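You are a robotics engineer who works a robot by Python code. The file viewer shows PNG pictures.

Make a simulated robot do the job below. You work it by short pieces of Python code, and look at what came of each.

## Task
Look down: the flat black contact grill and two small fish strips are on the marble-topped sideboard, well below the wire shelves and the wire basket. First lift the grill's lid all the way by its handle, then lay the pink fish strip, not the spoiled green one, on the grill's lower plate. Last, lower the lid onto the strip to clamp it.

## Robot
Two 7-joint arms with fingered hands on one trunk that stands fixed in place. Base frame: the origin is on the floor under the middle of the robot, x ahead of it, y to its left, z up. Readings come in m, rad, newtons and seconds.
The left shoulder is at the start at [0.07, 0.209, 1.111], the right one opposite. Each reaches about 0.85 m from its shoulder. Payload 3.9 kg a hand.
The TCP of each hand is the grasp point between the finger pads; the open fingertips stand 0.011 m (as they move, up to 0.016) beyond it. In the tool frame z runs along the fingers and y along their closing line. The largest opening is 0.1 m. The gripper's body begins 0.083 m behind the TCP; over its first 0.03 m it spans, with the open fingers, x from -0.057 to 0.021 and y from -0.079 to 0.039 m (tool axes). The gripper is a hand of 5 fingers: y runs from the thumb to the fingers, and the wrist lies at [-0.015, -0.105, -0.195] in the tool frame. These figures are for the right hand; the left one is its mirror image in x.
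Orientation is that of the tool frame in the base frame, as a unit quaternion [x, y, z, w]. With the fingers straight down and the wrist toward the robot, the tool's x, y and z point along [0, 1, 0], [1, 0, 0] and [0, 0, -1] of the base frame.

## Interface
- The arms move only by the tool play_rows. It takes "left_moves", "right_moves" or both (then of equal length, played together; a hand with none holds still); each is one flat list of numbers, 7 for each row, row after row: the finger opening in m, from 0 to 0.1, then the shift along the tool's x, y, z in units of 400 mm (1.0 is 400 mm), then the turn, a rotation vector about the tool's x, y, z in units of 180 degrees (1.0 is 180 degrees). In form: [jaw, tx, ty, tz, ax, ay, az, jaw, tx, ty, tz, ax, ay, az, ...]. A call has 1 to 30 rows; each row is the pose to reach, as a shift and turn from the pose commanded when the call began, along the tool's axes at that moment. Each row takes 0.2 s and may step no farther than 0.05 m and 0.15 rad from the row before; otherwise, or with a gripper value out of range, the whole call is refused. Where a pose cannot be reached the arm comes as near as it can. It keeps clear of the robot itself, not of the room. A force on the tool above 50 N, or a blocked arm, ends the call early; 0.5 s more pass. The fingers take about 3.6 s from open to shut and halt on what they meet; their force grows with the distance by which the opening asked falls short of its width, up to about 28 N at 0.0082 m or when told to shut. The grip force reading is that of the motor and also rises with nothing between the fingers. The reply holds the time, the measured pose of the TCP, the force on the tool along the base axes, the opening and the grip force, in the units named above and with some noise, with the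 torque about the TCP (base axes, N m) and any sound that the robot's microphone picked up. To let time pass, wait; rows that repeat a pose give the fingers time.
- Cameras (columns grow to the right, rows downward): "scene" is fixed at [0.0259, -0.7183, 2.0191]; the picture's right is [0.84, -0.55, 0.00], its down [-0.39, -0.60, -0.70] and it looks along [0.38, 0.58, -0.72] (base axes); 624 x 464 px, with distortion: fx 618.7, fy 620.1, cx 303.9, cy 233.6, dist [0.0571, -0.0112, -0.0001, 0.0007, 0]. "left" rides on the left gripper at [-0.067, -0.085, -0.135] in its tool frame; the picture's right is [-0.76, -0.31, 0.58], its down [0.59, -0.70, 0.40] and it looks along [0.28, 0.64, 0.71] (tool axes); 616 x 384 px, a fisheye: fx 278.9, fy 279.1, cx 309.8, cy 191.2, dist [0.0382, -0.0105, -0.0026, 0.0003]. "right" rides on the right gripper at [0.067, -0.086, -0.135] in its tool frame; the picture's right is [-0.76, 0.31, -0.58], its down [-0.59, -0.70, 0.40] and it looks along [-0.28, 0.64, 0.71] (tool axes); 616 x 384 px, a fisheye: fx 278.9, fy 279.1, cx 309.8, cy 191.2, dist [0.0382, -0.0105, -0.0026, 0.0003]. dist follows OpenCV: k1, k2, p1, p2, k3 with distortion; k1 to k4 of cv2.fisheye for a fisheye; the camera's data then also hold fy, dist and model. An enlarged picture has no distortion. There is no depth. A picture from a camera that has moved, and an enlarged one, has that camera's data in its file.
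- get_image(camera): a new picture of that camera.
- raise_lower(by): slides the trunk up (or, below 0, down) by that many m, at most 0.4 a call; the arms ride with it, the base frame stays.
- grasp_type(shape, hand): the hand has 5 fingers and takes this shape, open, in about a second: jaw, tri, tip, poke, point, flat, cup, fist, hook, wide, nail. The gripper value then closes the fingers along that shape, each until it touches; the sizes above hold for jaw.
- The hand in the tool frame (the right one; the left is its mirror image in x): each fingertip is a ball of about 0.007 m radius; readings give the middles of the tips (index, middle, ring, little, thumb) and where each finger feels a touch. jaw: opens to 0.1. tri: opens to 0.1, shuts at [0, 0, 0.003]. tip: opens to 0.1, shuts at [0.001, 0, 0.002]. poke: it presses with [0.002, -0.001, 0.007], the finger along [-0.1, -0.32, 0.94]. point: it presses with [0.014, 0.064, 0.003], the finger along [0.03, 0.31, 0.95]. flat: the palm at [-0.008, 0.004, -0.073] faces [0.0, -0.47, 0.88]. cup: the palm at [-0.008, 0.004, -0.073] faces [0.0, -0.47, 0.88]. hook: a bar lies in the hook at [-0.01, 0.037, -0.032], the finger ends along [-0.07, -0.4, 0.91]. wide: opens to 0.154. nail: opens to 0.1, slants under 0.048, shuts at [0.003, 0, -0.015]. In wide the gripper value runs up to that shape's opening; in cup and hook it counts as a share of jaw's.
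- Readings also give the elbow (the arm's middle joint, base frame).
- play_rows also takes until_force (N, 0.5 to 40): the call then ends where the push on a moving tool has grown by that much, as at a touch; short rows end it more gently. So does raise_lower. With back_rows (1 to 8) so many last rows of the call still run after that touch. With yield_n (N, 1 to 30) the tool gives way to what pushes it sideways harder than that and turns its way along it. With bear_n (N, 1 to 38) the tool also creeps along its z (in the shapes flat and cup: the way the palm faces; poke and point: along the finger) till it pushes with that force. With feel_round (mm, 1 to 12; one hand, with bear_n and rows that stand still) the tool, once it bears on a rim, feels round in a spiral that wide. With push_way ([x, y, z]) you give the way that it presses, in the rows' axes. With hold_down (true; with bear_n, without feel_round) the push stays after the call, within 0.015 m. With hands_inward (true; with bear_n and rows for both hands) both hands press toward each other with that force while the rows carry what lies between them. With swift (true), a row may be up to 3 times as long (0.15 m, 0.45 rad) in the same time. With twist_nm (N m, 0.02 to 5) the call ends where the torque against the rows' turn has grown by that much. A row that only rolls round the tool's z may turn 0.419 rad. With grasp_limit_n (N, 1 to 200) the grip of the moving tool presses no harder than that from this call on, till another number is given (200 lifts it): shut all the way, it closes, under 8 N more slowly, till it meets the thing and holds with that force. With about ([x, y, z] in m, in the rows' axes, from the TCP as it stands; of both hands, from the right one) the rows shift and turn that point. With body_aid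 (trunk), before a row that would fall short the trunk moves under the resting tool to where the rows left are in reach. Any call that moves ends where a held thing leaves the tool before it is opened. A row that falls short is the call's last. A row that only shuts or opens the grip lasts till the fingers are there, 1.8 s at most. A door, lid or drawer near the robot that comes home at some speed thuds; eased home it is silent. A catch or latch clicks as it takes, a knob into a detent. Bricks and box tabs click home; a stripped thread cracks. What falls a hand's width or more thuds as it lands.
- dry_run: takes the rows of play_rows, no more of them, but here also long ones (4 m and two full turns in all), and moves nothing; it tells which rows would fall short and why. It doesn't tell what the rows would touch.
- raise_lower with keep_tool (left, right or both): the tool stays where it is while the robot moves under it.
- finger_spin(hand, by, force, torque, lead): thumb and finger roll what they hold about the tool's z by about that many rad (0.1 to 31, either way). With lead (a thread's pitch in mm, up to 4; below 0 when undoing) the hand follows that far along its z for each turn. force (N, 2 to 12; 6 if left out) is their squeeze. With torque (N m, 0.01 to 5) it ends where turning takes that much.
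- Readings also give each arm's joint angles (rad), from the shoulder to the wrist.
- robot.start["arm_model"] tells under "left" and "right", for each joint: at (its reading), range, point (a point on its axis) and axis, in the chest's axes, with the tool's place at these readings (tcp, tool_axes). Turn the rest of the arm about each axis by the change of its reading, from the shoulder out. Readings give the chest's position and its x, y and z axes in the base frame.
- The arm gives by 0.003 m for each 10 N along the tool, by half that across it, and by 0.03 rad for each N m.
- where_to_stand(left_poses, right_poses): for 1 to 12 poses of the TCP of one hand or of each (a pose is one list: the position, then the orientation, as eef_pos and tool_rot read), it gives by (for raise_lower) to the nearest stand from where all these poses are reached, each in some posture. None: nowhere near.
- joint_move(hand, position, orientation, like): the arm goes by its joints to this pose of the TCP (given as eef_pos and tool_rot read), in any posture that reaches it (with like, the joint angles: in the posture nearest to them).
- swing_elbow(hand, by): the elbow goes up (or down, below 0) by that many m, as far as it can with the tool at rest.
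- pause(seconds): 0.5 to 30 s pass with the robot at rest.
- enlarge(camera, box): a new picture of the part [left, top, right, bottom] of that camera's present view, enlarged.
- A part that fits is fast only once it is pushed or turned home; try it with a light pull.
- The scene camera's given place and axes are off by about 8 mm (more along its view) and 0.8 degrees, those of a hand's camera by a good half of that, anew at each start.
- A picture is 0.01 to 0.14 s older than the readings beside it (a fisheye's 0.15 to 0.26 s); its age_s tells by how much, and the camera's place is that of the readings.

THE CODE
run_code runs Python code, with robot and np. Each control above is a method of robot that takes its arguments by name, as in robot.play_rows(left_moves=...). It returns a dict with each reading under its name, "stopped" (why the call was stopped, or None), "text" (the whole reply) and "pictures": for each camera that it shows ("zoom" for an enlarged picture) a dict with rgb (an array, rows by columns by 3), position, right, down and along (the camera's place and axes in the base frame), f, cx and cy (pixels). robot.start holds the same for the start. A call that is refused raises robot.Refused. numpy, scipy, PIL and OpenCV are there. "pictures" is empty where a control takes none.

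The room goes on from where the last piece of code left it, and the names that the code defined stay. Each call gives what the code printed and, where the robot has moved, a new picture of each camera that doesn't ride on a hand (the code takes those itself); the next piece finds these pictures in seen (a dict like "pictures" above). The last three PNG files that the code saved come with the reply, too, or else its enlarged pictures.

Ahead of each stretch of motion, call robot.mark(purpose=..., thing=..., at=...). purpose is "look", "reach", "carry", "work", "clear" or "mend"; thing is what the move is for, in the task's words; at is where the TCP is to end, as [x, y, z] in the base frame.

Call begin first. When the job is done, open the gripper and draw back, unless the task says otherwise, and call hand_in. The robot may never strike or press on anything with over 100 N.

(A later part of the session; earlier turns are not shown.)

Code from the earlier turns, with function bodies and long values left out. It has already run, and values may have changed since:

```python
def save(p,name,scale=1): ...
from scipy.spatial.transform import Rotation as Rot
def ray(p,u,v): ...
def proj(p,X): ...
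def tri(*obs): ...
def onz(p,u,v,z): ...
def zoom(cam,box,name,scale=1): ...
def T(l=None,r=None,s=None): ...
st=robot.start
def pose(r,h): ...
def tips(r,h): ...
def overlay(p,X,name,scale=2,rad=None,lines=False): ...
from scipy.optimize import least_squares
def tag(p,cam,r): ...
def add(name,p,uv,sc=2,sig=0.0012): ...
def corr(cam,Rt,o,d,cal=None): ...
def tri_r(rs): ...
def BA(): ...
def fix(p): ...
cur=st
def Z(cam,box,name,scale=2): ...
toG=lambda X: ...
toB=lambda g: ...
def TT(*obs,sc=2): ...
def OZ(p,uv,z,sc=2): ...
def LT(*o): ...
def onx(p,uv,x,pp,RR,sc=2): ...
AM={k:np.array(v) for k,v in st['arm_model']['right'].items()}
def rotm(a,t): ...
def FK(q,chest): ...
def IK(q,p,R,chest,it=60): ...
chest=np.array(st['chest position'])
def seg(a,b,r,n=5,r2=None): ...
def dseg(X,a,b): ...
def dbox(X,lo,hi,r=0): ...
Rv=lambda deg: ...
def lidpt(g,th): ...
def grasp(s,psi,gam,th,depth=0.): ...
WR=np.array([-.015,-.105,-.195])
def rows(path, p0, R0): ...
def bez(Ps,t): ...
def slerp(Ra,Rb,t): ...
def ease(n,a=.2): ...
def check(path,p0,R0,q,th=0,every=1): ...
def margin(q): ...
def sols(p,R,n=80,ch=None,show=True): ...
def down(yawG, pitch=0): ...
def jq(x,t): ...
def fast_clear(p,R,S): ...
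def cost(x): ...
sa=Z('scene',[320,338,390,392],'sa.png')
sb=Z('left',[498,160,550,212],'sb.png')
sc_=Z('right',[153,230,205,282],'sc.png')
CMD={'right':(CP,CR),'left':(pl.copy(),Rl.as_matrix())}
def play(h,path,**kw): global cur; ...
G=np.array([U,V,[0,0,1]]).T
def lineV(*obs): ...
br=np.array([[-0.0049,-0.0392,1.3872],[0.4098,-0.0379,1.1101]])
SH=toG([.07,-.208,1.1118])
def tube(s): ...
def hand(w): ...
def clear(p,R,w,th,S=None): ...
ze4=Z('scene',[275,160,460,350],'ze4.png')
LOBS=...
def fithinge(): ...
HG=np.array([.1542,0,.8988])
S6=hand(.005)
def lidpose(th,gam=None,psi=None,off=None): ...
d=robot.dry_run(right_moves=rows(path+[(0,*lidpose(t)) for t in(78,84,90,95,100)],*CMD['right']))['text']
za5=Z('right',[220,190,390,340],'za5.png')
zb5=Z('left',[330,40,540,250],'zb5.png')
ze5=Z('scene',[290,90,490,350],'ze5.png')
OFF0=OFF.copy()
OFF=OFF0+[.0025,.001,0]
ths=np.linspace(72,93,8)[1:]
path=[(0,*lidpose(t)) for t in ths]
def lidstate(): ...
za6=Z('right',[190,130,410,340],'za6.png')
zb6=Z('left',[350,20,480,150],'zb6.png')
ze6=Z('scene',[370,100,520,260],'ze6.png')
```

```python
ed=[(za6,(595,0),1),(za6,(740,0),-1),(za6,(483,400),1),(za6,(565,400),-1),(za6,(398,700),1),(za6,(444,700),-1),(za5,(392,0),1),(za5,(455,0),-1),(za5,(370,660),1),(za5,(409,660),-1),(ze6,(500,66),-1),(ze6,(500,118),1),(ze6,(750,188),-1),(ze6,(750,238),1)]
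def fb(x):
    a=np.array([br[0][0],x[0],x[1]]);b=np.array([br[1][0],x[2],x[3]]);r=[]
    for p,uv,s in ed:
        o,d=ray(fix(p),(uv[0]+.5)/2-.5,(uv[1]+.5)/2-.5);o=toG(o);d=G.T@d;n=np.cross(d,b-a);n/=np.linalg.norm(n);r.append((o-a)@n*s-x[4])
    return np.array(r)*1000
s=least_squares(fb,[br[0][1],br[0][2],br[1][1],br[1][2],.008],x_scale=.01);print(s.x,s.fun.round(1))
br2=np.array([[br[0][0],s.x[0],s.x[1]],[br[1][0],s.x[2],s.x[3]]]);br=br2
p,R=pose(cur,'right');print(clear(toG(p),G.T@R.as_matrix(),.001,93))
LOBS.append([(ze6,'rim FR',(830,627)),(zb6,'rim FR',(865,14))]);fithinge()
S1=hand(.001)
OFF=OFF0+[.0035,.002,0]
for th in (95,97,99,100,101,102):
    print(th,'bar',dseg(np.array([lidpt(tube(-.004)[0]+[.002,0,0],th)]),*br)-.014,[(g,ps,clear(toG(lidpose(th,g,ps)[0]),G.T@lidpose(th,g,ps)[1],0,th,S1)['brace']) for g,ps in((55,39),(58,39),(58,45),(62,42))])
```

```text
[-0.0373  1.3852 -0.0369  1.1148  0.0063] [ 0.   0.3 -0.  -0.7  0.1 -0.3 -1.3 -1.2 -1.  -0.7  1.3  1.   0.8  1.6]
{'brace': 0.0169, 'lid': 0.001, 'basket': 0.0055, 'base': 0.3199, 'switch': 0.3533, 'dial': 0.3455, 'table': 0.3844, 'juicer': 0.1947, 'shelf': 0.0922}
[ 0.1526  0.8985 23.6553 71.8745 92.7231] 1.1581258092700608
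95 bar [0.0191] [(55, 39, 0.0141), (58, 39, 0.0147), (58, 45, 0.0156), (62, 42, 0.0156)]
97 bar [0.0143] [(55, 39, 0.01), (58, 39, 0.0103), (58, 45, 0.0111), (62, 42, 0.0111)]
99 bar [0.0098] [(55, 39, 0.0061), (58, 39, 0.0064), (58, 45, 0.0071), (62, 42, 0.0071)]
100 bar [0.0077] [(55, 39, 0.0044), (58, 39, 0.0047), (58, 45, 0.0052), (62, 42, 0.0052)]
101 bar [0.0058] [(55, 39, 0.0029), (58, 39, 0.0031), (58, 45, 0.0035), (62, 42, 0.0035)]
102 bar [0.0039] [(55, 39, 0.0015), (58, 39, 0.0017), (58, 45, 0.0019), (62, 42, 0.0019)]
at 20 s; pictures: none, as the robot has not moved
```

```python
ths=np.linspace(93,101.5,7)[1:]
path=[(0,*lidpose(t,55+(t-93)*.2,39+(t-93)*.7)) for t in ths]
check([(.001,*x[1:]) for x in path],*CMD['right'],np.array(cur['right_joint angles']),ths)
r=play('right',path,until_force=3)
lidstate()
za7=Z('right',[190,130,410,340],'za7.png')
ze7=Z('scene',[380,110,530,270],'ze7.png')
```

```text
0 [ 0.822 -0.075  1.212] st 0.008 0.018 [ 1.49  0.12  2.18  0.98 -0.6   1.38 -1.77] e0.000 sw0.58 elb [ 0.36 -0.22  1.1 ] [('lid', -0.0016), ('basket', 0.0075)]
1 [ 0.829 -0.078  1.211] st 0.008 0.018 [ 1.49  0.1   2.2   0.94 -0.57  1.34 -1.76] e0.000 sw0.58 elb [ 0.36 -0.21  1.11] [('lid', -0.0019), ('basket', 0.0094)]
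2 [ 0.837 -0.081  1.21 ] st 0.008 0.018 [ 1.5   0.09  2.22  0.89 -0.55  1.3  -1.75] e0.000 sw0.59 elb [ 0.36 -0.21  1.11] [('lid', -0.0022), ('brace', 0.01)]
3 [ 0.844 -0.083  1.208] st 0.008 0.017 [ 1.51  0.07  2.23  0.84 -0.53  1.26 -1.74] e0.000 sw0.60 elb [ 0.36 -0.21  1.11] [('lid', -0.0023), ('brace', 0.0075)]
4 [ 0.851 -0.086  1.207] st 0.008 0.017 [ 1.53  0.05  2.25  0.78 -0.51  1.21 -1.72] e0.000 sw0.60 elb [ 0.36 -0.2   1.12] [('lid', -0.0023), ('brace', 0.005)]
5 [ 0.858 -0.089  1.205] st 0.008 0.017 [ 1.54  0.03  2.26  0.71 -0.49  1.16 -1.71] e0.000 sw0.61 elb [ 0.36 -0.19  1.12] [('lid', -0.0025), ('brace', 0.0026)]
clock: 21.2
right_eef_pos: [0.8266, -0.0756, 1.2121]
right_tool_rot: [0.789, 0.353, 0.476, 0.161]
right_ft_force: [4.5, 1.7, -3.1]
right_ft_torque: [0.05, 0.05, 0.0]
right_gripper_width: 0.0019
right_gripper_force: 17.9
right_shape: jaw
right_fingertips: [[0.0048, 0.0078, 0.0021], [-0.0111, 0.0057, 0.0029], [-0.0279, 0.0027, 0.0011], [-0.043, 0.0057, -0.0109], [-0.0011, -0.0086, 0.0017]]
right_touch: [[0.0035, 0.0047, -0.0023], [-0.008, 0.0012, 0.0009], -, -, [-0.0012, -0.0046, -0.0003]]
right_joint angles: [1.497, 0.103, 2.19, 0.949, -0.578, 1.363, -1.766]
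right_elbow: [0.3586, -0.2156, 1.1059]
right joints allow a turn about the tool's z of: [0.524, -1.222]
trunk travel left (down, up): [-0.753, 0.087]
chest position: [0.001, 0.0003, 1.1105]
chest axes: [[1.0, 0.0001, -0.0012], [-0.0001, 1.0, -0.0005], [0.0012, 0.0005, 1.0]]
stopped in row 3 (right hand): the force on the tool changed by as much as was asked; the commanded pose now lies on the row's line, as far along as the tool got
err(G) [-0.0339  0.0011  0.0071] [-0.045  -0.0484 -0.0297] posG [ 0.1918 -0.0459  1.2121] F(G) [ 3.5961  3.195  -3.1   ]
lid angle 94.99855946550565 radius 0.31555152276329124 F radial -2.649066552925041 tangent 3.9400658025658823
za7.png (616, 616, 3)
ze7.png (458, 624, 3)
at 21 s; pictures: scene, za7.png, ze7.png
```

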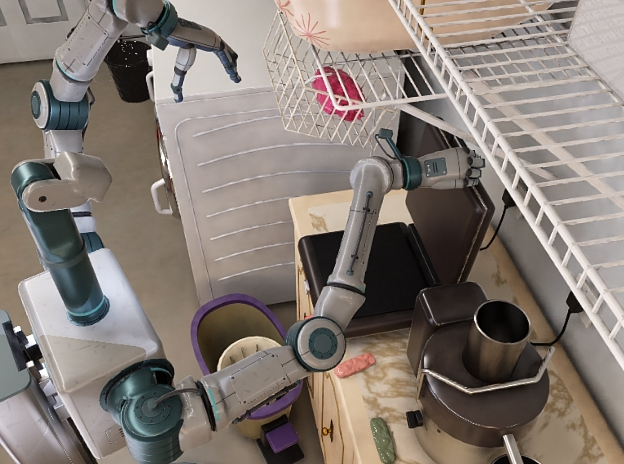

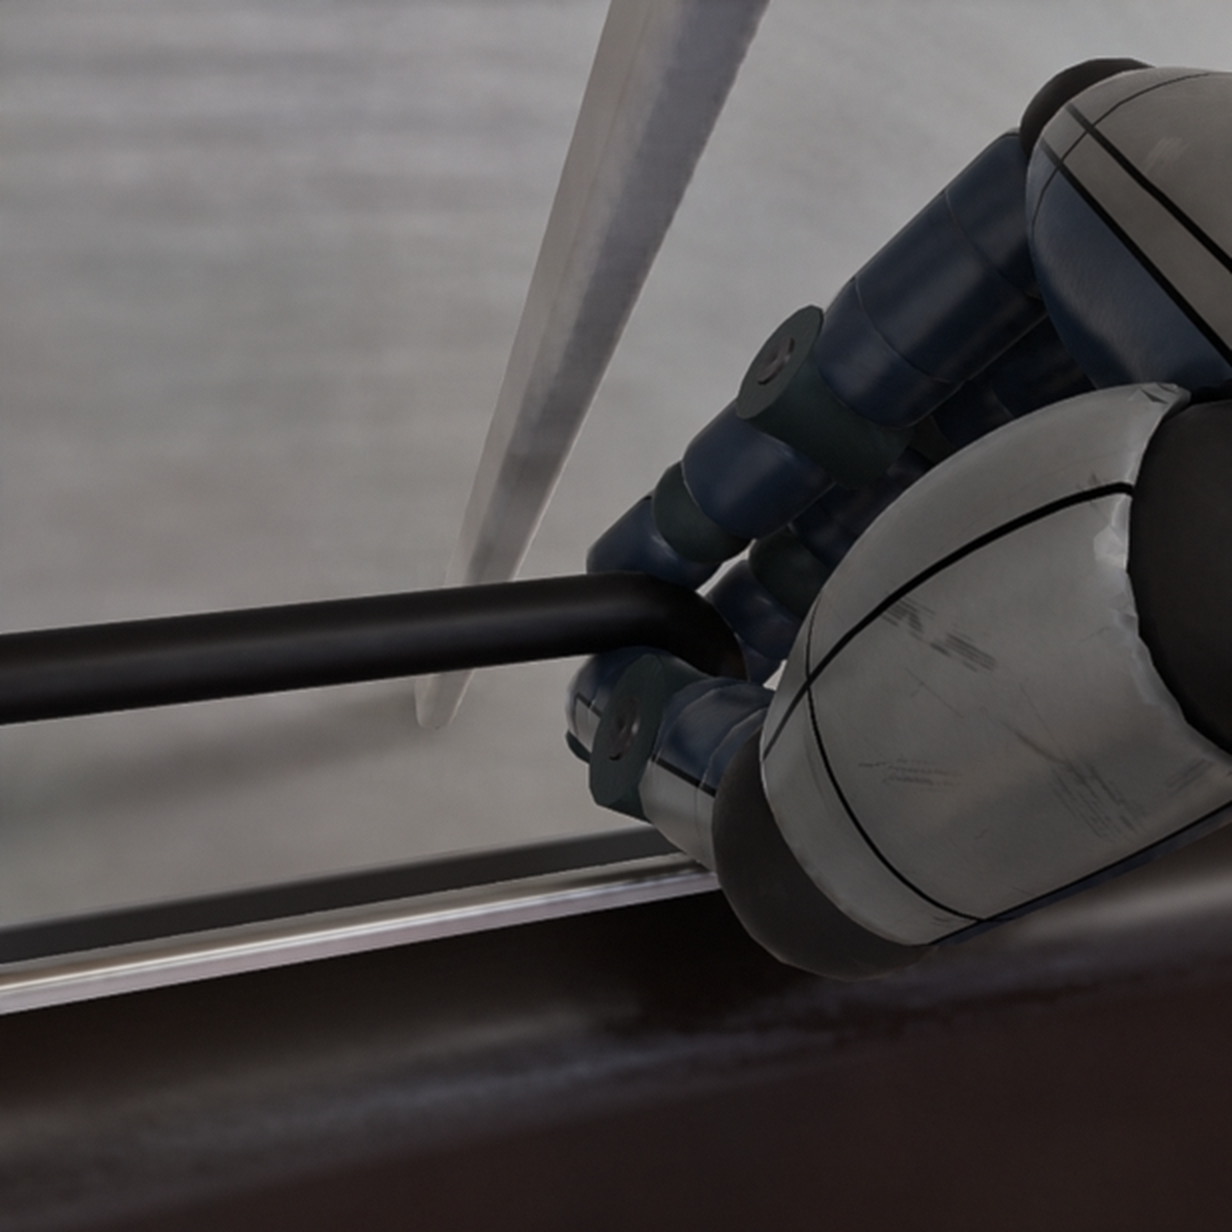

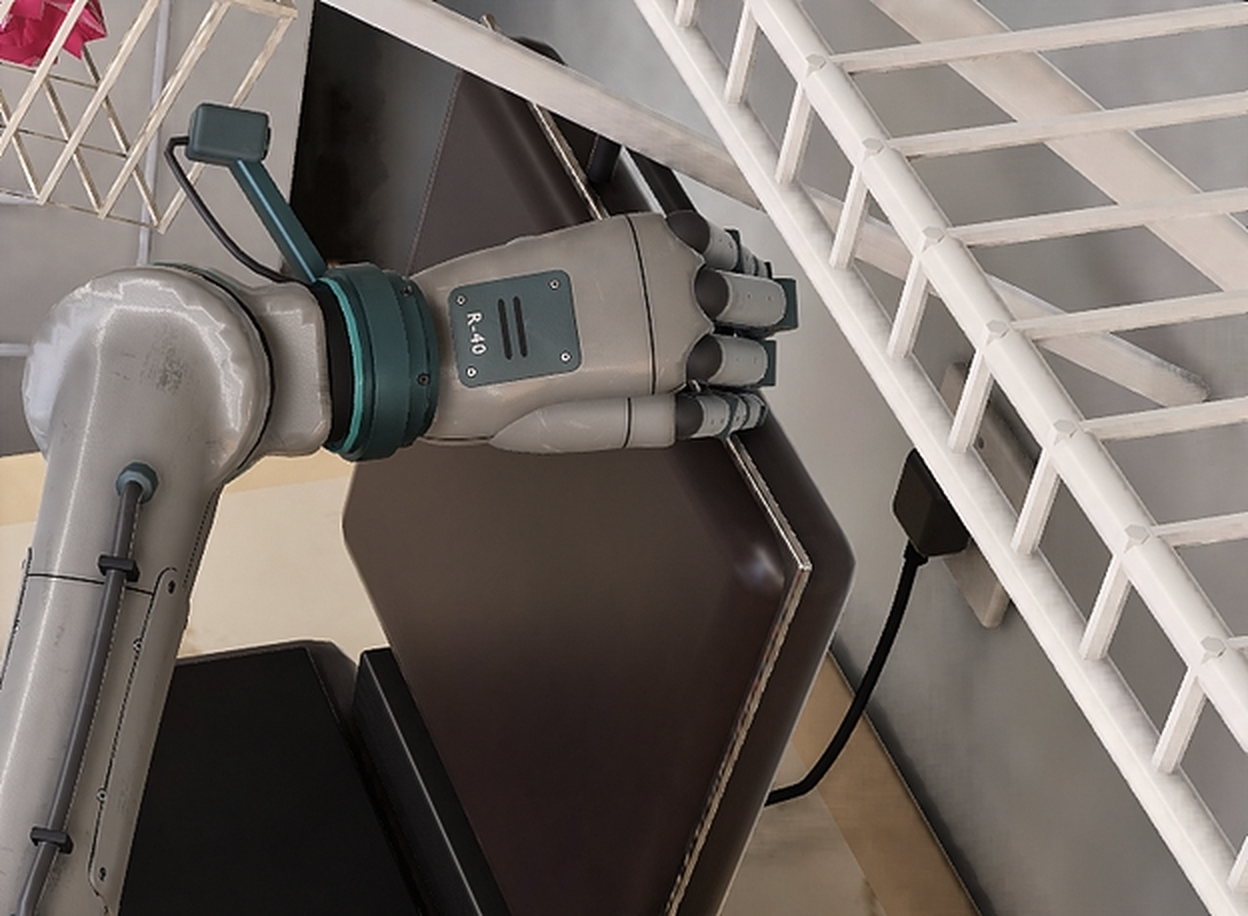

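```python
OFF=OFF0+[.0035,.003,0]
ths=np.linspace(95,101.5,6)[1:]
path=[(0,*lidpose(t,55+(t-93)*.2,39+(t-93)*.6)) for t in ths]
r=play('right',path,until_force=7)
lidstate()
za8=Z('right',[190,130,410,340],'za8.png')
ze8=Z('scene',[380,110,530,270],'ze8.png')
```

```text
clock: 23.4
right_eef_pos: [0.8525, -0.0856, 1.2085]
right_tool_rot: [0.798, 0.353, 0.471, 0.129]
right_ft_force: [0.7, 3.9, -3.6]
right_ft_torque: [0.05, 0.03, 0.0]
right_gripper_width: 0.0019
right_gripper_force: 17.6
right_shape: jaw
right_fingertips: [[0.0048, 0.0078, 0.0021], [-0.0111, 0.0049, 0.0025], [-0.0279, 0.0027, 0.0011], [-0.043, 0.0057, -0.0109], [-0.0011, -0.0086, 0.0017]]
right_touch: [[0.0045, 0.0055, -0.0028], [-0.0091, 0.002, -0.0005], -, -, [-0.001, -0.0046, -0.0005]]
right_joint angles: [1.567, 0.056, 2.175, 0.744, -0.428, 1.204, -1.703]
right_elbow: [0.3579, -0.2022, 1.1291]
right joints allow a turn about the tool's z of: [0.349, -1.047]
trunk travel left (down, up): [-0.753, 0.087]
chest position: [0.0004, 0.0006, 1.1103]
chest axes: [[1.0, 0.0001, -0.0006], [-0.0001, 1.0, -0.0008], [0.0006, 0.0008, 1.0]]
stopped in row 5 (right hand): the force on the tool changed by as much as was asked; the commanded pose now lies on the row's line, as far along as the tool got
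err(G) [-0.0061 -0.      0.0035] [-0.0027 -0.0017  0.0012] posG [ 0.2196 -0.046   1.2085] F(G) [-0.739   3.8928 -3.6   ]
lid angle 100.07256310370298 radius 0.3165282402807745 F radial -3.675018449896264 tangent 0.02062122556888356
za8.png (616, 616, 3)
ze8.png (458, 624, 3)
at 23 s; pictures: scene, za8.png, ze8.png
```

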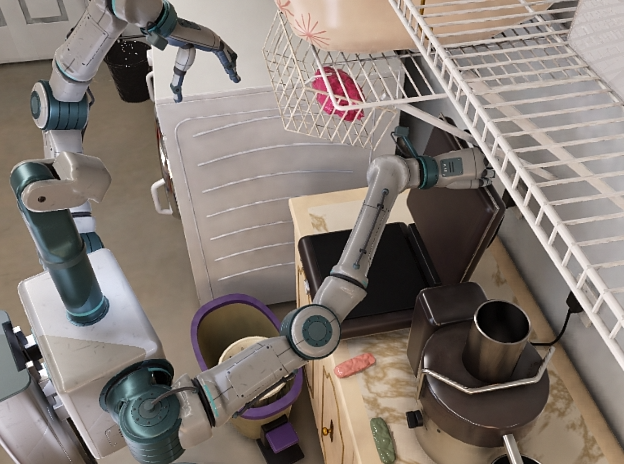

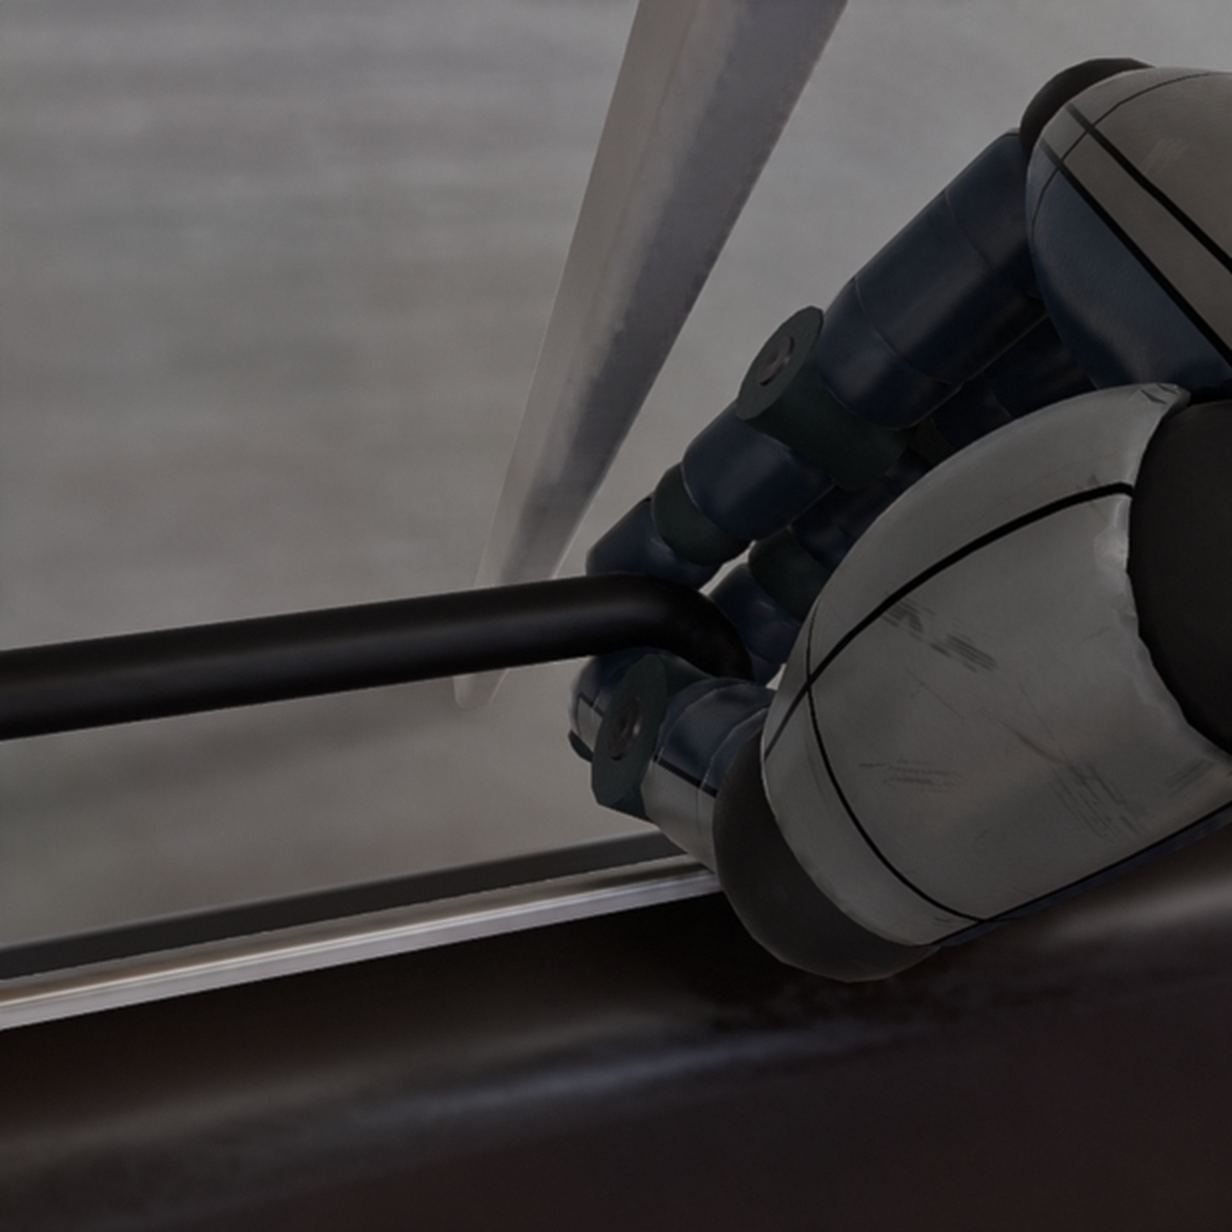

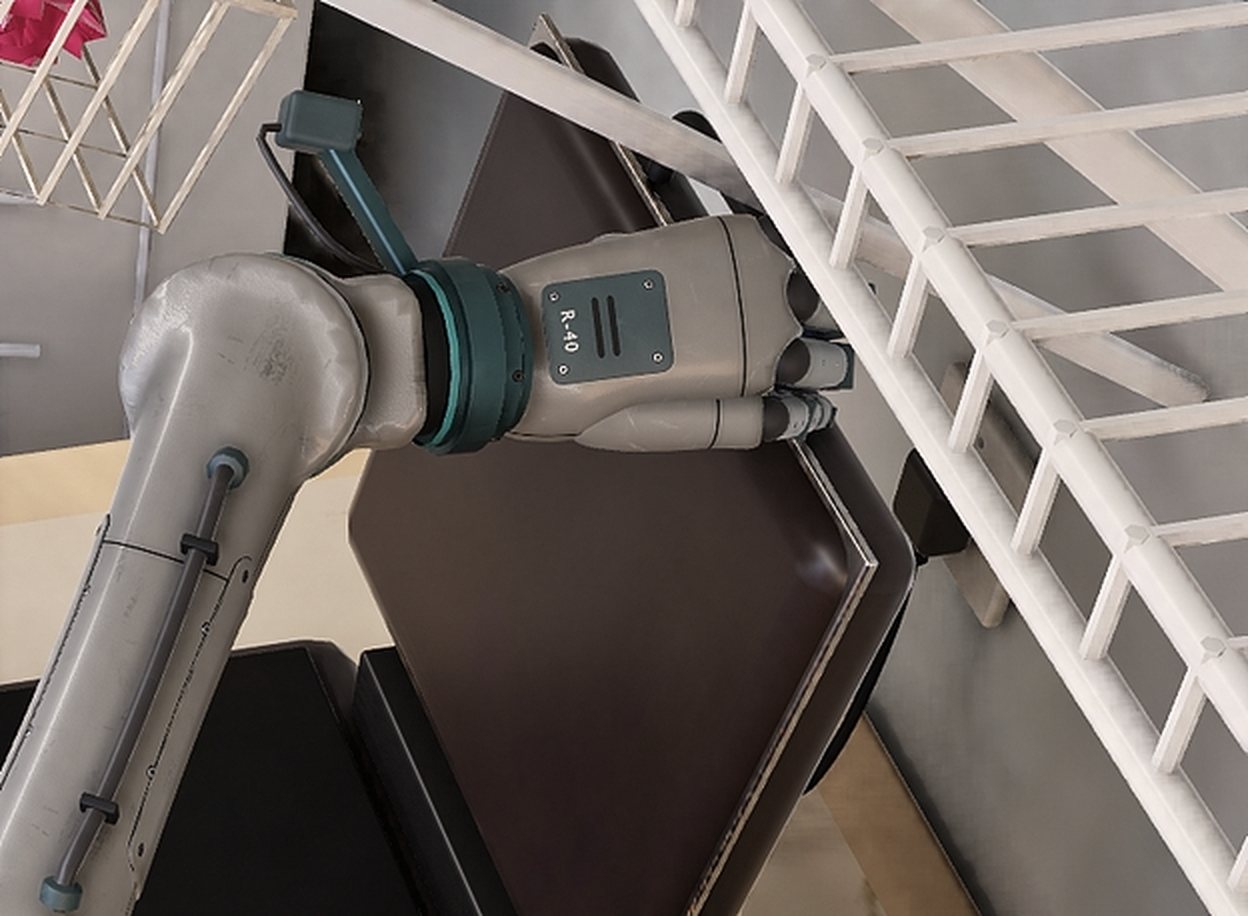

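```python
LOBS.append([(ze8,'rim FR',(873,565)),(ze8,'rim FL',(543,15))]);fithinge()
p,R=pose(cur,'right');R=G.T@R.as_matrix();print(R)
for w in(.002,.012,.016): print(w,clear(toG(p),R,w,100))
print('lower plate FR',TT((zb5,(778,929)),(ze4,(458,777))),'BL',TT((zb5,(211,745)),(ze5,(657,466))),'FL',toG(OZ(zb5,(269,1047),.866)),'BR',toG(OZ(zb6,(940,980),.866)))
print('strip far vertex',TT((sa,(906,262)),(sb,(279,424)),(sc_,(852,297))),TT((sa,(969,372)),(sb,(405,372)),(sc_,(950,378))))
print('strip near vertex',TT((sa,(257,542)),(sb,(724,888)),(sc_,(342,831))),TT((sa,(322,660)),(sb,(860,832)),(sc_,(452,911))))
print('top crease',TT((sa,(567,358)),(sb,(470,655)),(sc_,(590,530))),TT((sa,(884,440)),(sb,(500,423)),(sc_,(903,477))))
print('marble vein',TT((sb,(1047,410)),(sc_,(1035,888))))
for nm,pp,uvs in (('R',sc_,[(690,400),(565,518),(450,640),(850,560),(715,722),(640,795)]),('L',sb,[(350,580),(435,682),(520,770),(640,525),(735,612),(810,695)]),('S',sa,[(680,300),(550,352),(430,408),(800,517),(630,598),(540,638)])):
    print(nm,[toG(OZ(pp,uv,.808))[:2] for uv in uvs])
```

```text
[ 0.1525  0.8985 23.6691 71.9074 92.7677 99.9617] 1.149689548534083
[[ 0.0421  0.669   0.7421]
 [ 0.7495 -0.5123  0.4193]
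 [ 0.6607  0.5385 -0.523 ]]
0.002 {'brace': 0.0023, 'lid': 0.0004, 'basket': 0.0168, 'base': 0.33, 'switch': 0.3752, 'dial': 0.3687, 'table': 0.3828, 'juicer': 0.1925, 'shelf': 0.0825}
0.012 {'brace': 0.0, 'lid': 0.0035, 'basket': 0.0168, 'base': 0.33, 'switch': 0.3752, 'dial': 0.3687, 'table': 0.3854, 'juicer': 0.1938, 'shelf': 0.0825}
0.016 {'brace': -0.0004, 'lid': 0.0041, 'basket': 0.0168, 'base': 0.33, 'switch': 0.3752, 'dial': 0.3687, 'table': 0.3865, 'juicer': 0.1943, 'shelf': 0.0825}
lower plate FR (array([ 0.5154, -0.0501,  0.8654]), array([-0.108 , -0.1332,  0.8654]), [0.0006, 0.0006]) BL (array([0.8339, 0.1152, 0.8684]), array([0.1305, 0.1349, 0.8684]), [0.0019, 0.0019]) FL [-0.1087  0.1341  0.866 ] BR [ 0.131  -0.1338  0.866 ]
strip far vertex (array([ 0.5637, -0.1391,  0.8099]), array([-0.0311, -0.1991,  0.8099]), [0.0005, 0.0005, 0.0006]) (array([ 0.5605, -0.1575,  0.81  ]), array([-0.0275, -0.2174,  0.81  ]), [0.0004, 0.0003, 0.0006])
strip near vertex (array([ 0.468 , -0.1264,  0.8062]), array([-0.125 , -0.2214,  0.8062]), [0.0006, 0.0004, 0.0005]) (array([ 0.466 , -0.1447,  0.8049]), array([-0.1203, -0.2392,  0.8049]), [0.0007, 0.0005, 0.0008])
top crease (array([ 0.5156, -0.1284,  0.8124]), array([-0.0798, -0.2063,  0.8124]), [0.0001, 0.0004, 0.0006]) (array([ 0.5449, -0.1599,  0.81  ]), array([-0.0412, -0.2252,  0.81  ]), [0.0004, 0.0002, 0.0002])
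marble vein (array([ 0.5057, -0.2096,  0.8052]), array([-0.0601, -0.2857,  0.8052]), [0.0001, 0.0001])
R [array([-0.0571, -0.198 ]), array([-0.0797, -0.2023]), array([-0.1007, -0.2076]), array([-0.0533, -0.2306]), array([-0.0807, -0.2385]), array([-0.0939, -0.2407])]
L [array([-0.0607, -0.1983]), array([-0.0816, -0.2018]), array([-0.0994, -0.2061]), array([-0.0636, -0.2349]), array([-0.0818, -0.2395]), array([-0.0979, -0.2422])]
S [array([-0.0621, -0.1981]), array([-0.081 , -0.2024]), array([-0.0987, -0.2076]), array([-0.0551, -0.2334]), array([-0.08  , -0.2407]), array([-0.0929, -0.2441])]
at 23 s; pictures: none, as the robot has not moved
```

```python
AMR=AM;AML={k:np.array(v) for k,v in st['arm_model']['left'].items()}
qR=np.array(cur['right_joint angles']);RP=FK(qR,chest)[2];pR,RR_=pose(cur,'right')
AM=AML
def handL(w): return hand(w)*[-1,1,1,1]
def segseg(a,b,c,d): return dseg(np.linspace(a,b,20),c,d).min()
def checkL(path,p0,R0,q,every=1):
    pp,RR=p0,R0
    for i,(w,p,R) in enumerate(path):
        q,e=IK(q,p,R,chest);c=clear(toG(p),G.T@R,w,100,handL(w));Ps=FK(q,chest)[2]
        c['rarm']=round(float(min(segseg(a,b,cc,d) for a,b in((Ps[3],Ps[5]),(Ps[5],p)) for cc,d in((RP[1],RP[3]),(RP[3],RP[5]),(RP[5],pR)))-.11),3)
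        k=sorted(c,key=c.get)[:3]
        if i%every==0 or i==len(path)-1: print(i,p.round(3),'st %.3f %.3f'%(np.linalg.norm(p-pp),Rot.from_matrix(RR.T@R).magnitude()),q.round(2),'e%.3f'%e,'wr',Ps[5].round(2),'elb',Ps[3].round(2),[(j,c[j]) for j in k])
        pp,RR=p,R
    return q
SC=np.array([-.077,-.2198,.8145]);Rs=down(-76.7)
print(clear(SC,Rs,.05,100,handL(.05)))
pA=toB(SC+[0,0,.075]);RA=G@Rs
p0,R0=CMD['left'];qL=np.array(cur['left_joint angles'])
pathL=[(.1-.048*t,bez([p0,[.45,.14,1.2],[.50,-.08,1.0],pA],t),slerp(R0,RA,t)) for t in ease(22,.15)]
checkL(pathL,p0,R0,qL)
print(robot.dry_run(left_moves=rows(pathL+[(.052,toB(SC),RA),(.03,pA,RA),(.03,toB([0,0,.88]),G@down(-50))],p0,R0))['text'])
```

```text
{'brace': 0.3114, 'lid': 0.1734, 'basket': 0.2169, 'base': 0.0067, 'switch': 0.079, 'dial': 0.1347, 'table': 0.002, 'juicer': 0.0605, 'shelf': 0.3286}
0 [0.39  0.189 1.388] st 0.008 0.022 [2.73 0.75 1.55 1.4  0.9  2.52 2.83] e0.000 wr [0.28 0.21 1.58] elb [0.16 0.38 1.32] [('basket', 0.1056), ('shelf', 0.1375), ('brace', 0.2524)]
1 [0.396 0.183 1.371] st 0.018 0.049 [2.66 0.79 1.6  1.47 0.93 2.47 2.87] e0.000 wr [0.29 0.21 1.57] elb [0.17 0.39 1.31] [('basket', 0.0925), ('shelf', 0.1315), ('rarm', 0.242)]
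2 [0.404 0.174 1.345] st 0.029 0.076 [2.56 0.84 1.68 1.56 0.98 2.39 2.93] e0.000 wr [0.3  0.2  1.54] elb [0.18 0.4  1.29] [('basket', 0.0722), ('shelf', 0.121), ('rarm', 0.22)]
3 [0.413 0.161 1.315] st 0.034 0.088 [2.45 0.88 1.76 1.66 1.03 2.29 2.98] e0.000 wr [0.31 0.2  1.51] elb [0.2  0.41 1.27] [('basket', 0.0485), ('shelf', 0.1101), ('rarm', 0.195)]
4 [0.422 0.146 1.285] st 0.035 0.088 [2.24 0.89 1.94 1.75 0.98 2.27 2.98] e0.000 wr [0.33 0.19 1.48] elb [0.22 0.42 1.25] [('basket', 0.0307), ('shelf', 0.1084), ('rarm', 0.17)]
5 [0.43  0.129 1.255] st 0.035 0.088 [2.05 0.87 2.08 1.82 0.93 2.24 2.98] e0.000 wr [0.34 0.18 1.45] elb [0.25 0.41 1.22] [('basket', 0.0182), ('shelf', 0.1105), ('rarm', 0.146)]
6 [0.439 0.111 1.225] st 0.036 0.088 [1.89 0.85 2.17 1.87 0.91 2.19 2.97] e0.000 wr [0.35 0.17 1.42] elb [0.26 0.41 1.19] [('basket', 0.0193), ('shelf', 0.1104), ('rarm', 0.123)]
7 [0.447 0.091 1.196] st 0.036 0.088 [1.79 0.83 2.2  1.91 0.93 2.1  2.98] e0.000 wr [0.37 0.16 1.39] elb [0.27 0.41 1.17] [('basket', 0.0137), ('rarm', 0.102), ('shelf', 0.1179)]
8 [0.455 0.071 1.167] st 0.036 0.088 [1.7  0.8  2.2  1.94 0.94 2.01 2.97] e0.000 wr [0.38 0.15 1.36] elb [0.28 0.4  1.16] [('basket', 0.0322), ('rarm', 0.083), ('shelf', 0.1257)]
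9 [0.462 0.05  1.138] st 0.036 0.088 [1.62 0.76 2.19 1.95 0.95 1.92 2.96] e0.000 wr [0.4  0.13 1.33] elb [0.29 0.39 1.14] [('basket', 0.0449), ('rarm', 0.069), ('shelf', 0.1257)]
10 [0.469 0.029 1.111] st 0.036 0.088 [1.55 0.72 2.18 1.95 0.95 1.84 2.92] e0.000 wr [0.41 0.12 1.31] elb [0.3  0.38 1.12] [('basket', 0.0456), ('rarm', 0.06), ('shelf', 0.1262)]
11 [0.476 0.007 1.084] st 0.035 0.088 [1.49 0.67 2.15 1.93 0.96 1.77 2.88] e0.000 wr [0.43 0.1  1.28] elb [0.31 0.37 1.11] [('basket', 0.043), ('rarm', 0.053), ('shelf', 0.1246)]
12 [ 0.482 -0.014  1.057] st 0.034 0.088 [1.44 0.62 2.12 1.89 0.96 1.71 2.82] e0.000 wr [0.44 0.08 1.25] elb [0.32 0.36 1.09] [('basket', 0.0443), ('rarm', 0.046), ('shelf', 0.1283)]
13 [ 0.487 -0.035  1.032] st 0.033 0.088 [1.39 0.57 2.09 1.84 0.97 1.65 2.75] e0.000 wr [0.45 0.07 1.23] elb [0.33 0.34 1.08] [('rarm', 0.04), ('basket', 0.0574), ('shelf', 0.1371)]
14 [ 0.493 -0.055  1.007] st 0.032 0.088 [1.36 0.51 2.06 1.79 0.98 1.6  2.67] e0.000 wr [0.47 0.05 1.2 ] elb [0.33 0.33 1.07] [('rarm', 0.033), ('basket', 0.0755), ('juicer', 0.1174)]
15 [ 0.498 -0.074  0.984] st 0.031 0.088 [1.33 0.45 2.04 1.72 1.   1.55 2.57] e0.000 wr [0.48 0.03 1.18] elb [0.34 0.31 1.06] [('rarm', 0.026), ('basket', 0.0931), ('juicer', 0.1005)]
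16 [ 0.502 -0.092  0.961] st 0.029 0.088 [1.3  0.39 2.01 1.64 1.03 1.52 2.47] e0.000 wr [0.5  0.01 1.16] elb [0.34 0.29 1.05] [('rarm', 0.019), ('base', 0.0854), ('juicer', 0.0875)]
17 [ 0.506 -0.108  0.94 ] st 0.027 0.088 [1.29 0.33 1.98 1.55 1.07 1.5  2.36] e0.000 wr [ 0.51 -0.    1.13] elb [0.34 0.28 1.04] [('rarm', 0.012), ('base', 0.065), ('juicer', 0.0789)]
18 [ 0.509 -0.123  0.92 ] st 0.025 0.088 [1.27 0.27 1.96 1.46 1.1  1.48 2.23] e0.000 wr [ 0.52 -0.02  1.11] elb [0.35 0.26 1.04] [('rarm', 0.011), ('base', 0.0492), ('juicer', 0.0705)]
19 [ 0.512 -0.133  0.904] st 0.020 0.076 [1.26 0.22 1.94 1.38 1.13 1.48 2.12] e0.000 wr [ 0.53 -0.03  1.1 ] elb [0.35 0.25 1.04] [('rarm', 0.015), ('base', 0.041), ('juicer', 0.0648)]
20 [ 0.513 -0.14   0.894] st 0.012 0.049 [1.26 0.19 1.93 1.32 1.16 1.48 2.05] e0.000 wr [ 0.54 -0.04  1.09] elb [0.35 0.24 1.03] [('rarm', 0.02), ('base', 0.0387), ('juicer', 0.0617)]
21 [ 0.513 -0.142  0.89 ] st 0.005 0.022 [1.26 0.17 1.92 1.3  1.17 1.48 2.01] e0.000 wr [ 0.54 -0.04  1.08] elb [0.35 0.23 1.03] [('rarm', 0.022), ('base', 0.0378), ('juicer', 0.0605)]
every row is in reach
left fingertips at the last pose, as now bent (base frame): [[0.675, -0.019, 0.879], [0.692, -0.015, 0.875], [0.708, -0.01, 0.879], [0.721, -0.002, 0.9], [0.644, 0.09, 0.876]]
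at 23 s; pictures: scene
```

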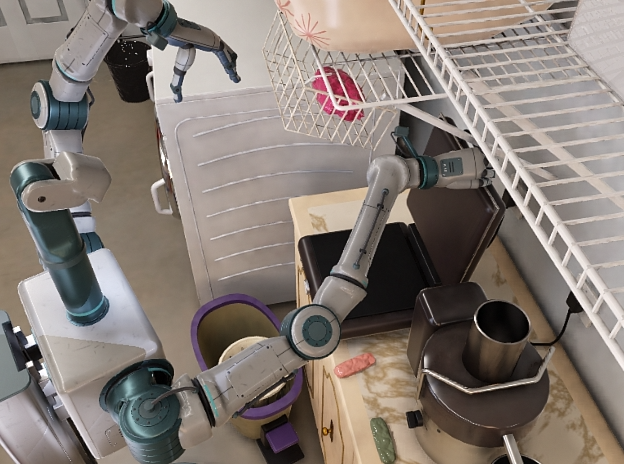

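```python
def arcl(Ps,fr):
    tt=np.linspace(0,1,201);X=np.array([bez(Ps,t) for t in tt]);L=np.r_[0,np.cumsum(np.linalg.norm(np.diff(X,axis=0),axis=1))];return [bez(Ps,t) for t in np.interp(np.array(fr)*L[-1],L,tt)]
pA=toB(SC+[0,-.003,.045])
fr=ease(22,.15)
X=arcl([p0,[.39,.17,1.1],[.42,.16,.86],[.48,-.15,.95],pA],fr)
pathL=[(.1-.049*t,x,slerp(R0,RA,min(1,t*1.05))) for t,x in zip(fr,X)]
checkL(pathL,p0,R0,qL)
pr0,Rr0=CMD['right']
pathR=[(.014,pr0+G@np.array([0,-.003,0])*min(1,(i+1)/3),Rr0) for i in range(len(pathL))]
print(robot.dry_run(left_moves=rows(pathL,p0,R0),right_moves=rows(pathR,pr0,Rr0))['text'])
```

```text
0 [0.388 0.19  1.386] st 0.009 0.023 [2.73 0.76 1.55 1.41 0.9  2.53 2.83] e0.000 wr [0.28 0.21 1.58] elb [0.16 0.39 1.32] [('basket', 0.1074), ('shelf', 0.1402), ('brace', 0.255)]
1 [0.388 0.189 1.366] st 0.021 0.051 [2.67 0.82 1.61 1.51 0.94 2.48 2.87] e0.000 wr [0.28 0.21 1.56] elb [0.17 0.4  1.31] [('basket', 0.0983), ('shelf', 0.1408), ('rarm', 0.248)]
2 [0.389 0.186 1.334] st 0.032 0.079 [2.57 0.91 1.69 1.64 0.99 2.4  2.93] e0.000 wr [0.29 0.22 1.53] elb [0.17 0.42 1.28] [('basket', 0.0844), ('shelf', 0.1394), ('rarm', 0.234)]
3 [0.39  0.183 1.297] st 0.037 0.093 [2.45 1.   1.77 1.78 1.06 2.3  2.97] e0.000 wr [0.29 0.22 1.49] elb [0.18 0.44 1.25] [('basket', 0.0733), ('shelf', 0.1432), ('rarm', 0.221)]
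4 [0.391 0.18  1.26 ] st 0.037 0.093 [2.24 1.07 1.94 1.91 1.06 2.25 2.98] e0.000 wr [0.3  0.23 1.46] elb [0.19 0.45 1.22] [('basket', 0.0676), ('shelf', 0.1555), ('rarm', 0.21)]
5 [0.393 0.175 1.224] st 0.037 0.093 [2.04 1.13 2.08 2.01 1.09 2.16 2.97] e0.000 wr [0.3  0.23 1.42] elb [0.19 0.46 1.19] [('basket', 0.0687), ('shelf', 0.1702), ('rarm', 0.201)]
6 [0.396 0.169 1.187] st 0.037 0.093 [1.91 1.19 2.12 2.11 1.17 2.02 2.98] e0.000 wr [0.31 0.24 1.38] elb [0.19 0.47 1.17] [('basket', 0.0821), ('shelf', 0.1814), ('rarm', 0.195)]
7 [0.399 0.162 1.151] st 0.037 0.093 [1.8  1.24 2.13 2.18 1.24 1.88 2.97] e0.000 wr [0.32 0.24 1.35] elb [0.18 0.47 1.15] [('basket', 0.0886), ('rarm', 0.191), ('shelf', 0.1976)]
8 [0.403 0.153 1.115] st 0.037 0.093 [1.7  1.28 2.12 2.24 1.29 1.74 2.94] e0.000 wr [0.33 0.23 1.31] elb [0.17 0.48 1.14] [('basket', 0.1044), ('rarm', 0.188), ('shelf', 0.2174)]
9 [0.407 0.14  1.081] st 0.037 0.093 [1.61 1.29 2.09 2.27 1.32 1.62 2.91] e0.000 wr [0.34 0.23 1.28] elb [0.17 0.48 1.13] [('basket', 0.1227), ('rarm', 0.187), ('shelf', 0.226)]
10 [0.413 0.125 1.047] st 0.037 0.093 [1.53 1.27 2.05 2.28 1.32 1.51 2.87] e0.000 wr [0.36 0.22 1.24] elb [0.18 0.48 1.12] [('basket', 0.1266), ('rarm', 0.186), ('dial', 0.1944)]
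11 [0.419 0.105 1.017] st 0.037 0.093 [1.47 1.22 2.01 2.27 1.3  1.43 2.82] e0.000 wr [0.37 0.2  1.21] elb [0.19 0.47 1.11] [('basket', 0.1271), ('dial', 0.1618), ('base', 0.1625)]
12 [0.427 0.082 0.989] st 0.037 0.093 [1.42 1.14 1.96 2.24 1.28 1.37 2.77] e0.000 wr [0.39 0.18 1.18] elb [0.22 0.46 1.1 ] [('basket', 0.1232), ('base', 0.1315), ('dial', 0.1337)]
13 [0.435 0.055 0.965] st 0.037 0.093 [1.39 1.03 1.91 2.17 1.25 1.33 2.72] e0.000 wr [0.41 0.16 1.16] elb [0.24 0.44 1.09] [('base', 0.1033), ('switch', 0.1107), ('dial', 0.1162)]
14 [0.445 0.024 0.946] st 0.037 0.093 [1.37 0.91 1.87 2.09 1.24 1.31 2.65] e0.000 wr [0.43 0.13 1.14] elb [0.27 0.42 1.08] [('base', 0.0787), ('switch', 0.0907), ('dial', 0.114)]
15 [ 0.455 -0.008  0.931] st 0.037 0.093 [1.37 0.79 1.83 1.98 1.25 1.29 2.57] e0.000 wr [0.45 0.1  1.13] elb [0.29 0.39 1.07] [('base', 0.059), ('switch', 0.0831), ('dial', 0.1015)]
16 [ 0.465 -0.042  0.919] st 0.037 0.093 [1.36 0.65 1.8  1.86 1.26 1.29 2.48] e0.000 wr [0.47 0.06 1.11] elb [0.31 0.36 1.07] [('base', 0.0485), ('switch', 0.0648), ('rarm', 0.089)]
17 [ 0.476 -0.075  0.909] st 0.037 0.093 [1.37 0.52 1.78 1.72 1.3  1.3  2.36] e0.000 wr [0.49 0.03 1.1 ] elb [0.33 0.33 1.06] [('base', 0.0408), ('rarm', 0.06), ('switch', 0.0624)]
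18 [ 0.488 -0.109  0.898] st 0.037 0.093 [1.37 0.38 1.76 1.55 1.34 1.31 2.22] e0.000 wr [ 0.51 -0.    1.09] elb [0.34 0.29 1.06] [('base', 0.0268), ('rarm', 0.037), ('switch', 0.0727)]
19 [ 0.5   -0.134  0.884] st 0.032 0.069 [1.37 0.26 1.74 1.38 1.37 1.33 2.09] e0.000 wr [ 0.53 -0.03  1.08] elb [0.35 0.25 1.06] [('rarm', 0.03), ('base', 0.0319), ('table', 0.0712)]
20 [ 0.509 -0.144  0.868] st 0.020 0.000 [1.35 0.21 1.73 1.3  1.37 1.31 2.06] e0.000 wr [ 0.54 -0.04  1.06] elb [0.35 0.24 1.05] [('base', 0.0275), ('rarm', 0.04), ('table', 0.0556)]
21 [ 0.512 -0.145  0.86 ] st 0.009 0.000 [1.34 0.2  1.73 1.28 1.37 1.3  2.04] e0.000 wr [ 0.54 -0.04  1.05] elb [0.35 0.24 1.05] [('base', 0.022), ('table', 0.047), ('rarm', 0.047)]
every row is in reach
left fingertips at the last pose, as now bent (base frame): [[0.498, -0.199, 0.859], [0.515, -0.203, 0.855], [0.531, -0.206, 0.859], [0.547, -0.205, 0.88], [0.519, -0.088, 0.856]]
right fingertips at the last pose, as now bent (base frame): [[0.857, -0.093, 1.213], [0.852, -0.101, 1.201], [0.844, -0.112, 1.189], [0.83, -0.126, 1.188], [0.848, -0.085, 1.2]]
at 23 s; pictures: scene
```

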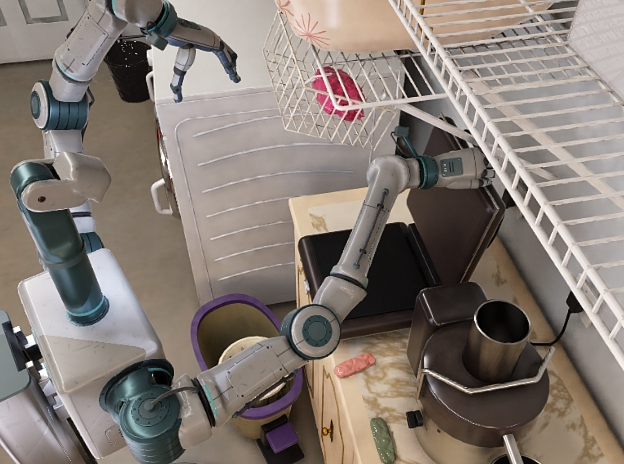

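```python
pathL=[(.1-.049*t,x,slerp(R0,RA,min(1,t*1.03)**1.25)) for t,x in zip(fr,X)]
checkL(pathL,p0,R0,qL,every=3)
pathR=[(.013,pr0,Rr0)]*len(pathL)
d=robot.dry_run(left_moves=rows(pathL,p0,R0),right_moves=rows(pathR,pr0,Rr0))['text'];assert 'every row' in d,d
robot.mark(purpose='reach',thing='the pink fish strip',at=[float(x) for x in toB(SC)])
r=play('left',pathL,right_moves=rows(pathR,pr0,Rr0))
print('\n'.join(l for l in r['text'].split('\n') if l.startswith('right')))
l1=tag(robot.get_image(camera='left')['pictures']['left'],'left',cur)
SV=toB(np.array([[-0.0311,-0.1991,0.8099],[-0.0275,-0.2174,0.81],[-0.125,-0.2214,0.8062],[-0.1203,-0.2392,0.8049]]))
overlay(fix(l1),np.r_[SV,tips(cur,'left')],'l1.png')
za9=Z('right',[190,130,410,340],'za9.png',1)
ze9=Z('scene',[300,280,420,400],'ze9.png')
```

```text
0 [0.388 0.19  1.386] st 0.009 0.008 [2.74 0.76 1.54 1.41 0.9  2.53 2.84] e0.000 wr [0.28 0.21 1.58] elb [0.16 0.39 1.32] [('basket', 0.1076), ('shelf', 0.1404), ('brace', 0.2555)]
3 [0.39  0.183 1.297] st 0.037 0.066 [2.37 0.97 1.88 1.79 0.88 2.44 2.98] e0.000 wr [0.29 0.21 1.49] elb [0.19 0.43 1.25] [('basket', 0.0736), ('shelf', 0.1451), ('rarm', 0.221)]
6 [0.396 0.169 1.187] st 0.037 0.082 [1.68 1.08 2.39 2.13 0.87 2.29 3.  ] e0.000 wr [0.3  0.22 1.38] elb [0.22 0.45 1.15] [('basket', 0.0829), ('shelf', 0.1861), ('rarm', 0.195)]
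9 [0.407 0.14  1.081] st 0.037 0.092 [1.2  1.15 2.55 2.31 0.99 1.9  2.98] e0.000 wr [0.33 0.22 1.28] elb [0.2  0.47 1.09] [('basket', 0.1275), ('rarm', 0.187), ('dial', 0.2281)]
12 [0.427 0.082 0.989] st 0.037 0.100 [1.01 1.   2.4  2.28 0.93 1.65 2.84] e0.000 wr [0.38 0.18 1.18] elb [0.23 0.44 1.04] [('base', 0.1313), ('basket', 0.1315), ('dial', 0.1324)]
15 [ 0.455 -0.008  0.931] st 0.037 0.106 [1.04 0.69 2.18 2.03 0.89 1.57 2.59] e0.000 wr [0.44 0.1  1.13] elb [0.28 0.37 1.01] [('base', 0.0585), ('switch', 0.0823), ('dial', 0.1046)]
18 [ 0.488 -0.109  0.898] st 0.037 0.111 [1.14 0.32 2.03 1.58 0.99 1.53 2.21] e0.000 wr [ 0.5  -0.    1.09] elb [0.33 0.27 1.01] [('base', 0.0271), ('rarm', 0.038), ('switch', 0.0729)]
21 [ 0.512 -0.145  0.86 ] st 0.009 0.000 [1.15 0.14 1.98 1.28 1.05 1.5  1.97] e0.000 wr [ 0.54 -0.04  1.05] elb [0.34 0.22 1.01] [('base', 0.022), ('table', 0.047), ('rarm', 0.047)]
clock: 29.1
left_eef_pos: [0.5102, -0.1437, 0.8578]
left_tool_rot: [0.998, -0.067, -0.003, 0.0]
left_ft_force: [-0.5, -0.2, -0.6]
left_ft_torque: [0.01, 0.06, -0.03]
left_gripper_width: 0.0544
left_gripper_force: 0.1
left_shape: jaw
left_fingertips: [[-0.006, 0.0327, 0.003], [0.0113, 0.0338, 0.0038], [0.0265, 0.0325, -0.0002], [0.0419, 0.0346, -0.0131], [-0.0001, -0.035, 0.0031]]
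left_joint angles: [1.251, 0.182, 1.843, 1.283, 1.23, 1.395, 2.018]
left_elbow: [0.3491, 0.2293, 1.028]
left joints allow a turn about the tool's z of: [0.873, -0.698]
trunk travel left (down, up): [-0.753, 0.087]
chest position: [0.0001, -0.0003, 1.1119]
chest axes: [[1.0, 0.0, 0.0001], [0.0, 1.0, -0.0001], [-0.0001, 0.0001, 1.0]]
err(G) [-0.0024  0.0003 -0.0017] [-0.0018  0.0057 -0.001 ] posG [-0.0794 -0.2225  0.8578] F(G) [-0.3956 -0.3654 -0.6   ]
right_eef_pos: [0.8522, -0.0856, 1.2087]
right_tool_rot: [0.797, 0.354, 0.473, 0.128]
right_ft_force: [0.0, 0.3, -0.1]
right_ft_torque: [0.03, 0.01, -0.02]
right_gripper_width: 0.0138
right_gripper_force: 0.0
right_shape: jaw
right_fingertips: [[0.0056, 0.0132, 0.003], [-0.0109, 0.0142, 0.0027], [-0.0282, 0.0143, 0.0011], [-0.0426, 0.0152, -0.0116], [-0.0007, -0.014, 0.0018]]
right_joint angles: [1.567, 0.052, 2.178, 0.738, -0.433, 1.204, -1.705]
right_elbow: [0.3604, -0.1999, 1.1268]
right joints allow a turn about the tool's z of: [0.175, -1.047]
za9.png (616, 616, 3)
ze9.png (458, 624, 3)
at 29 s; pictures: scene, l1.png, za9.png, ze9.png
```

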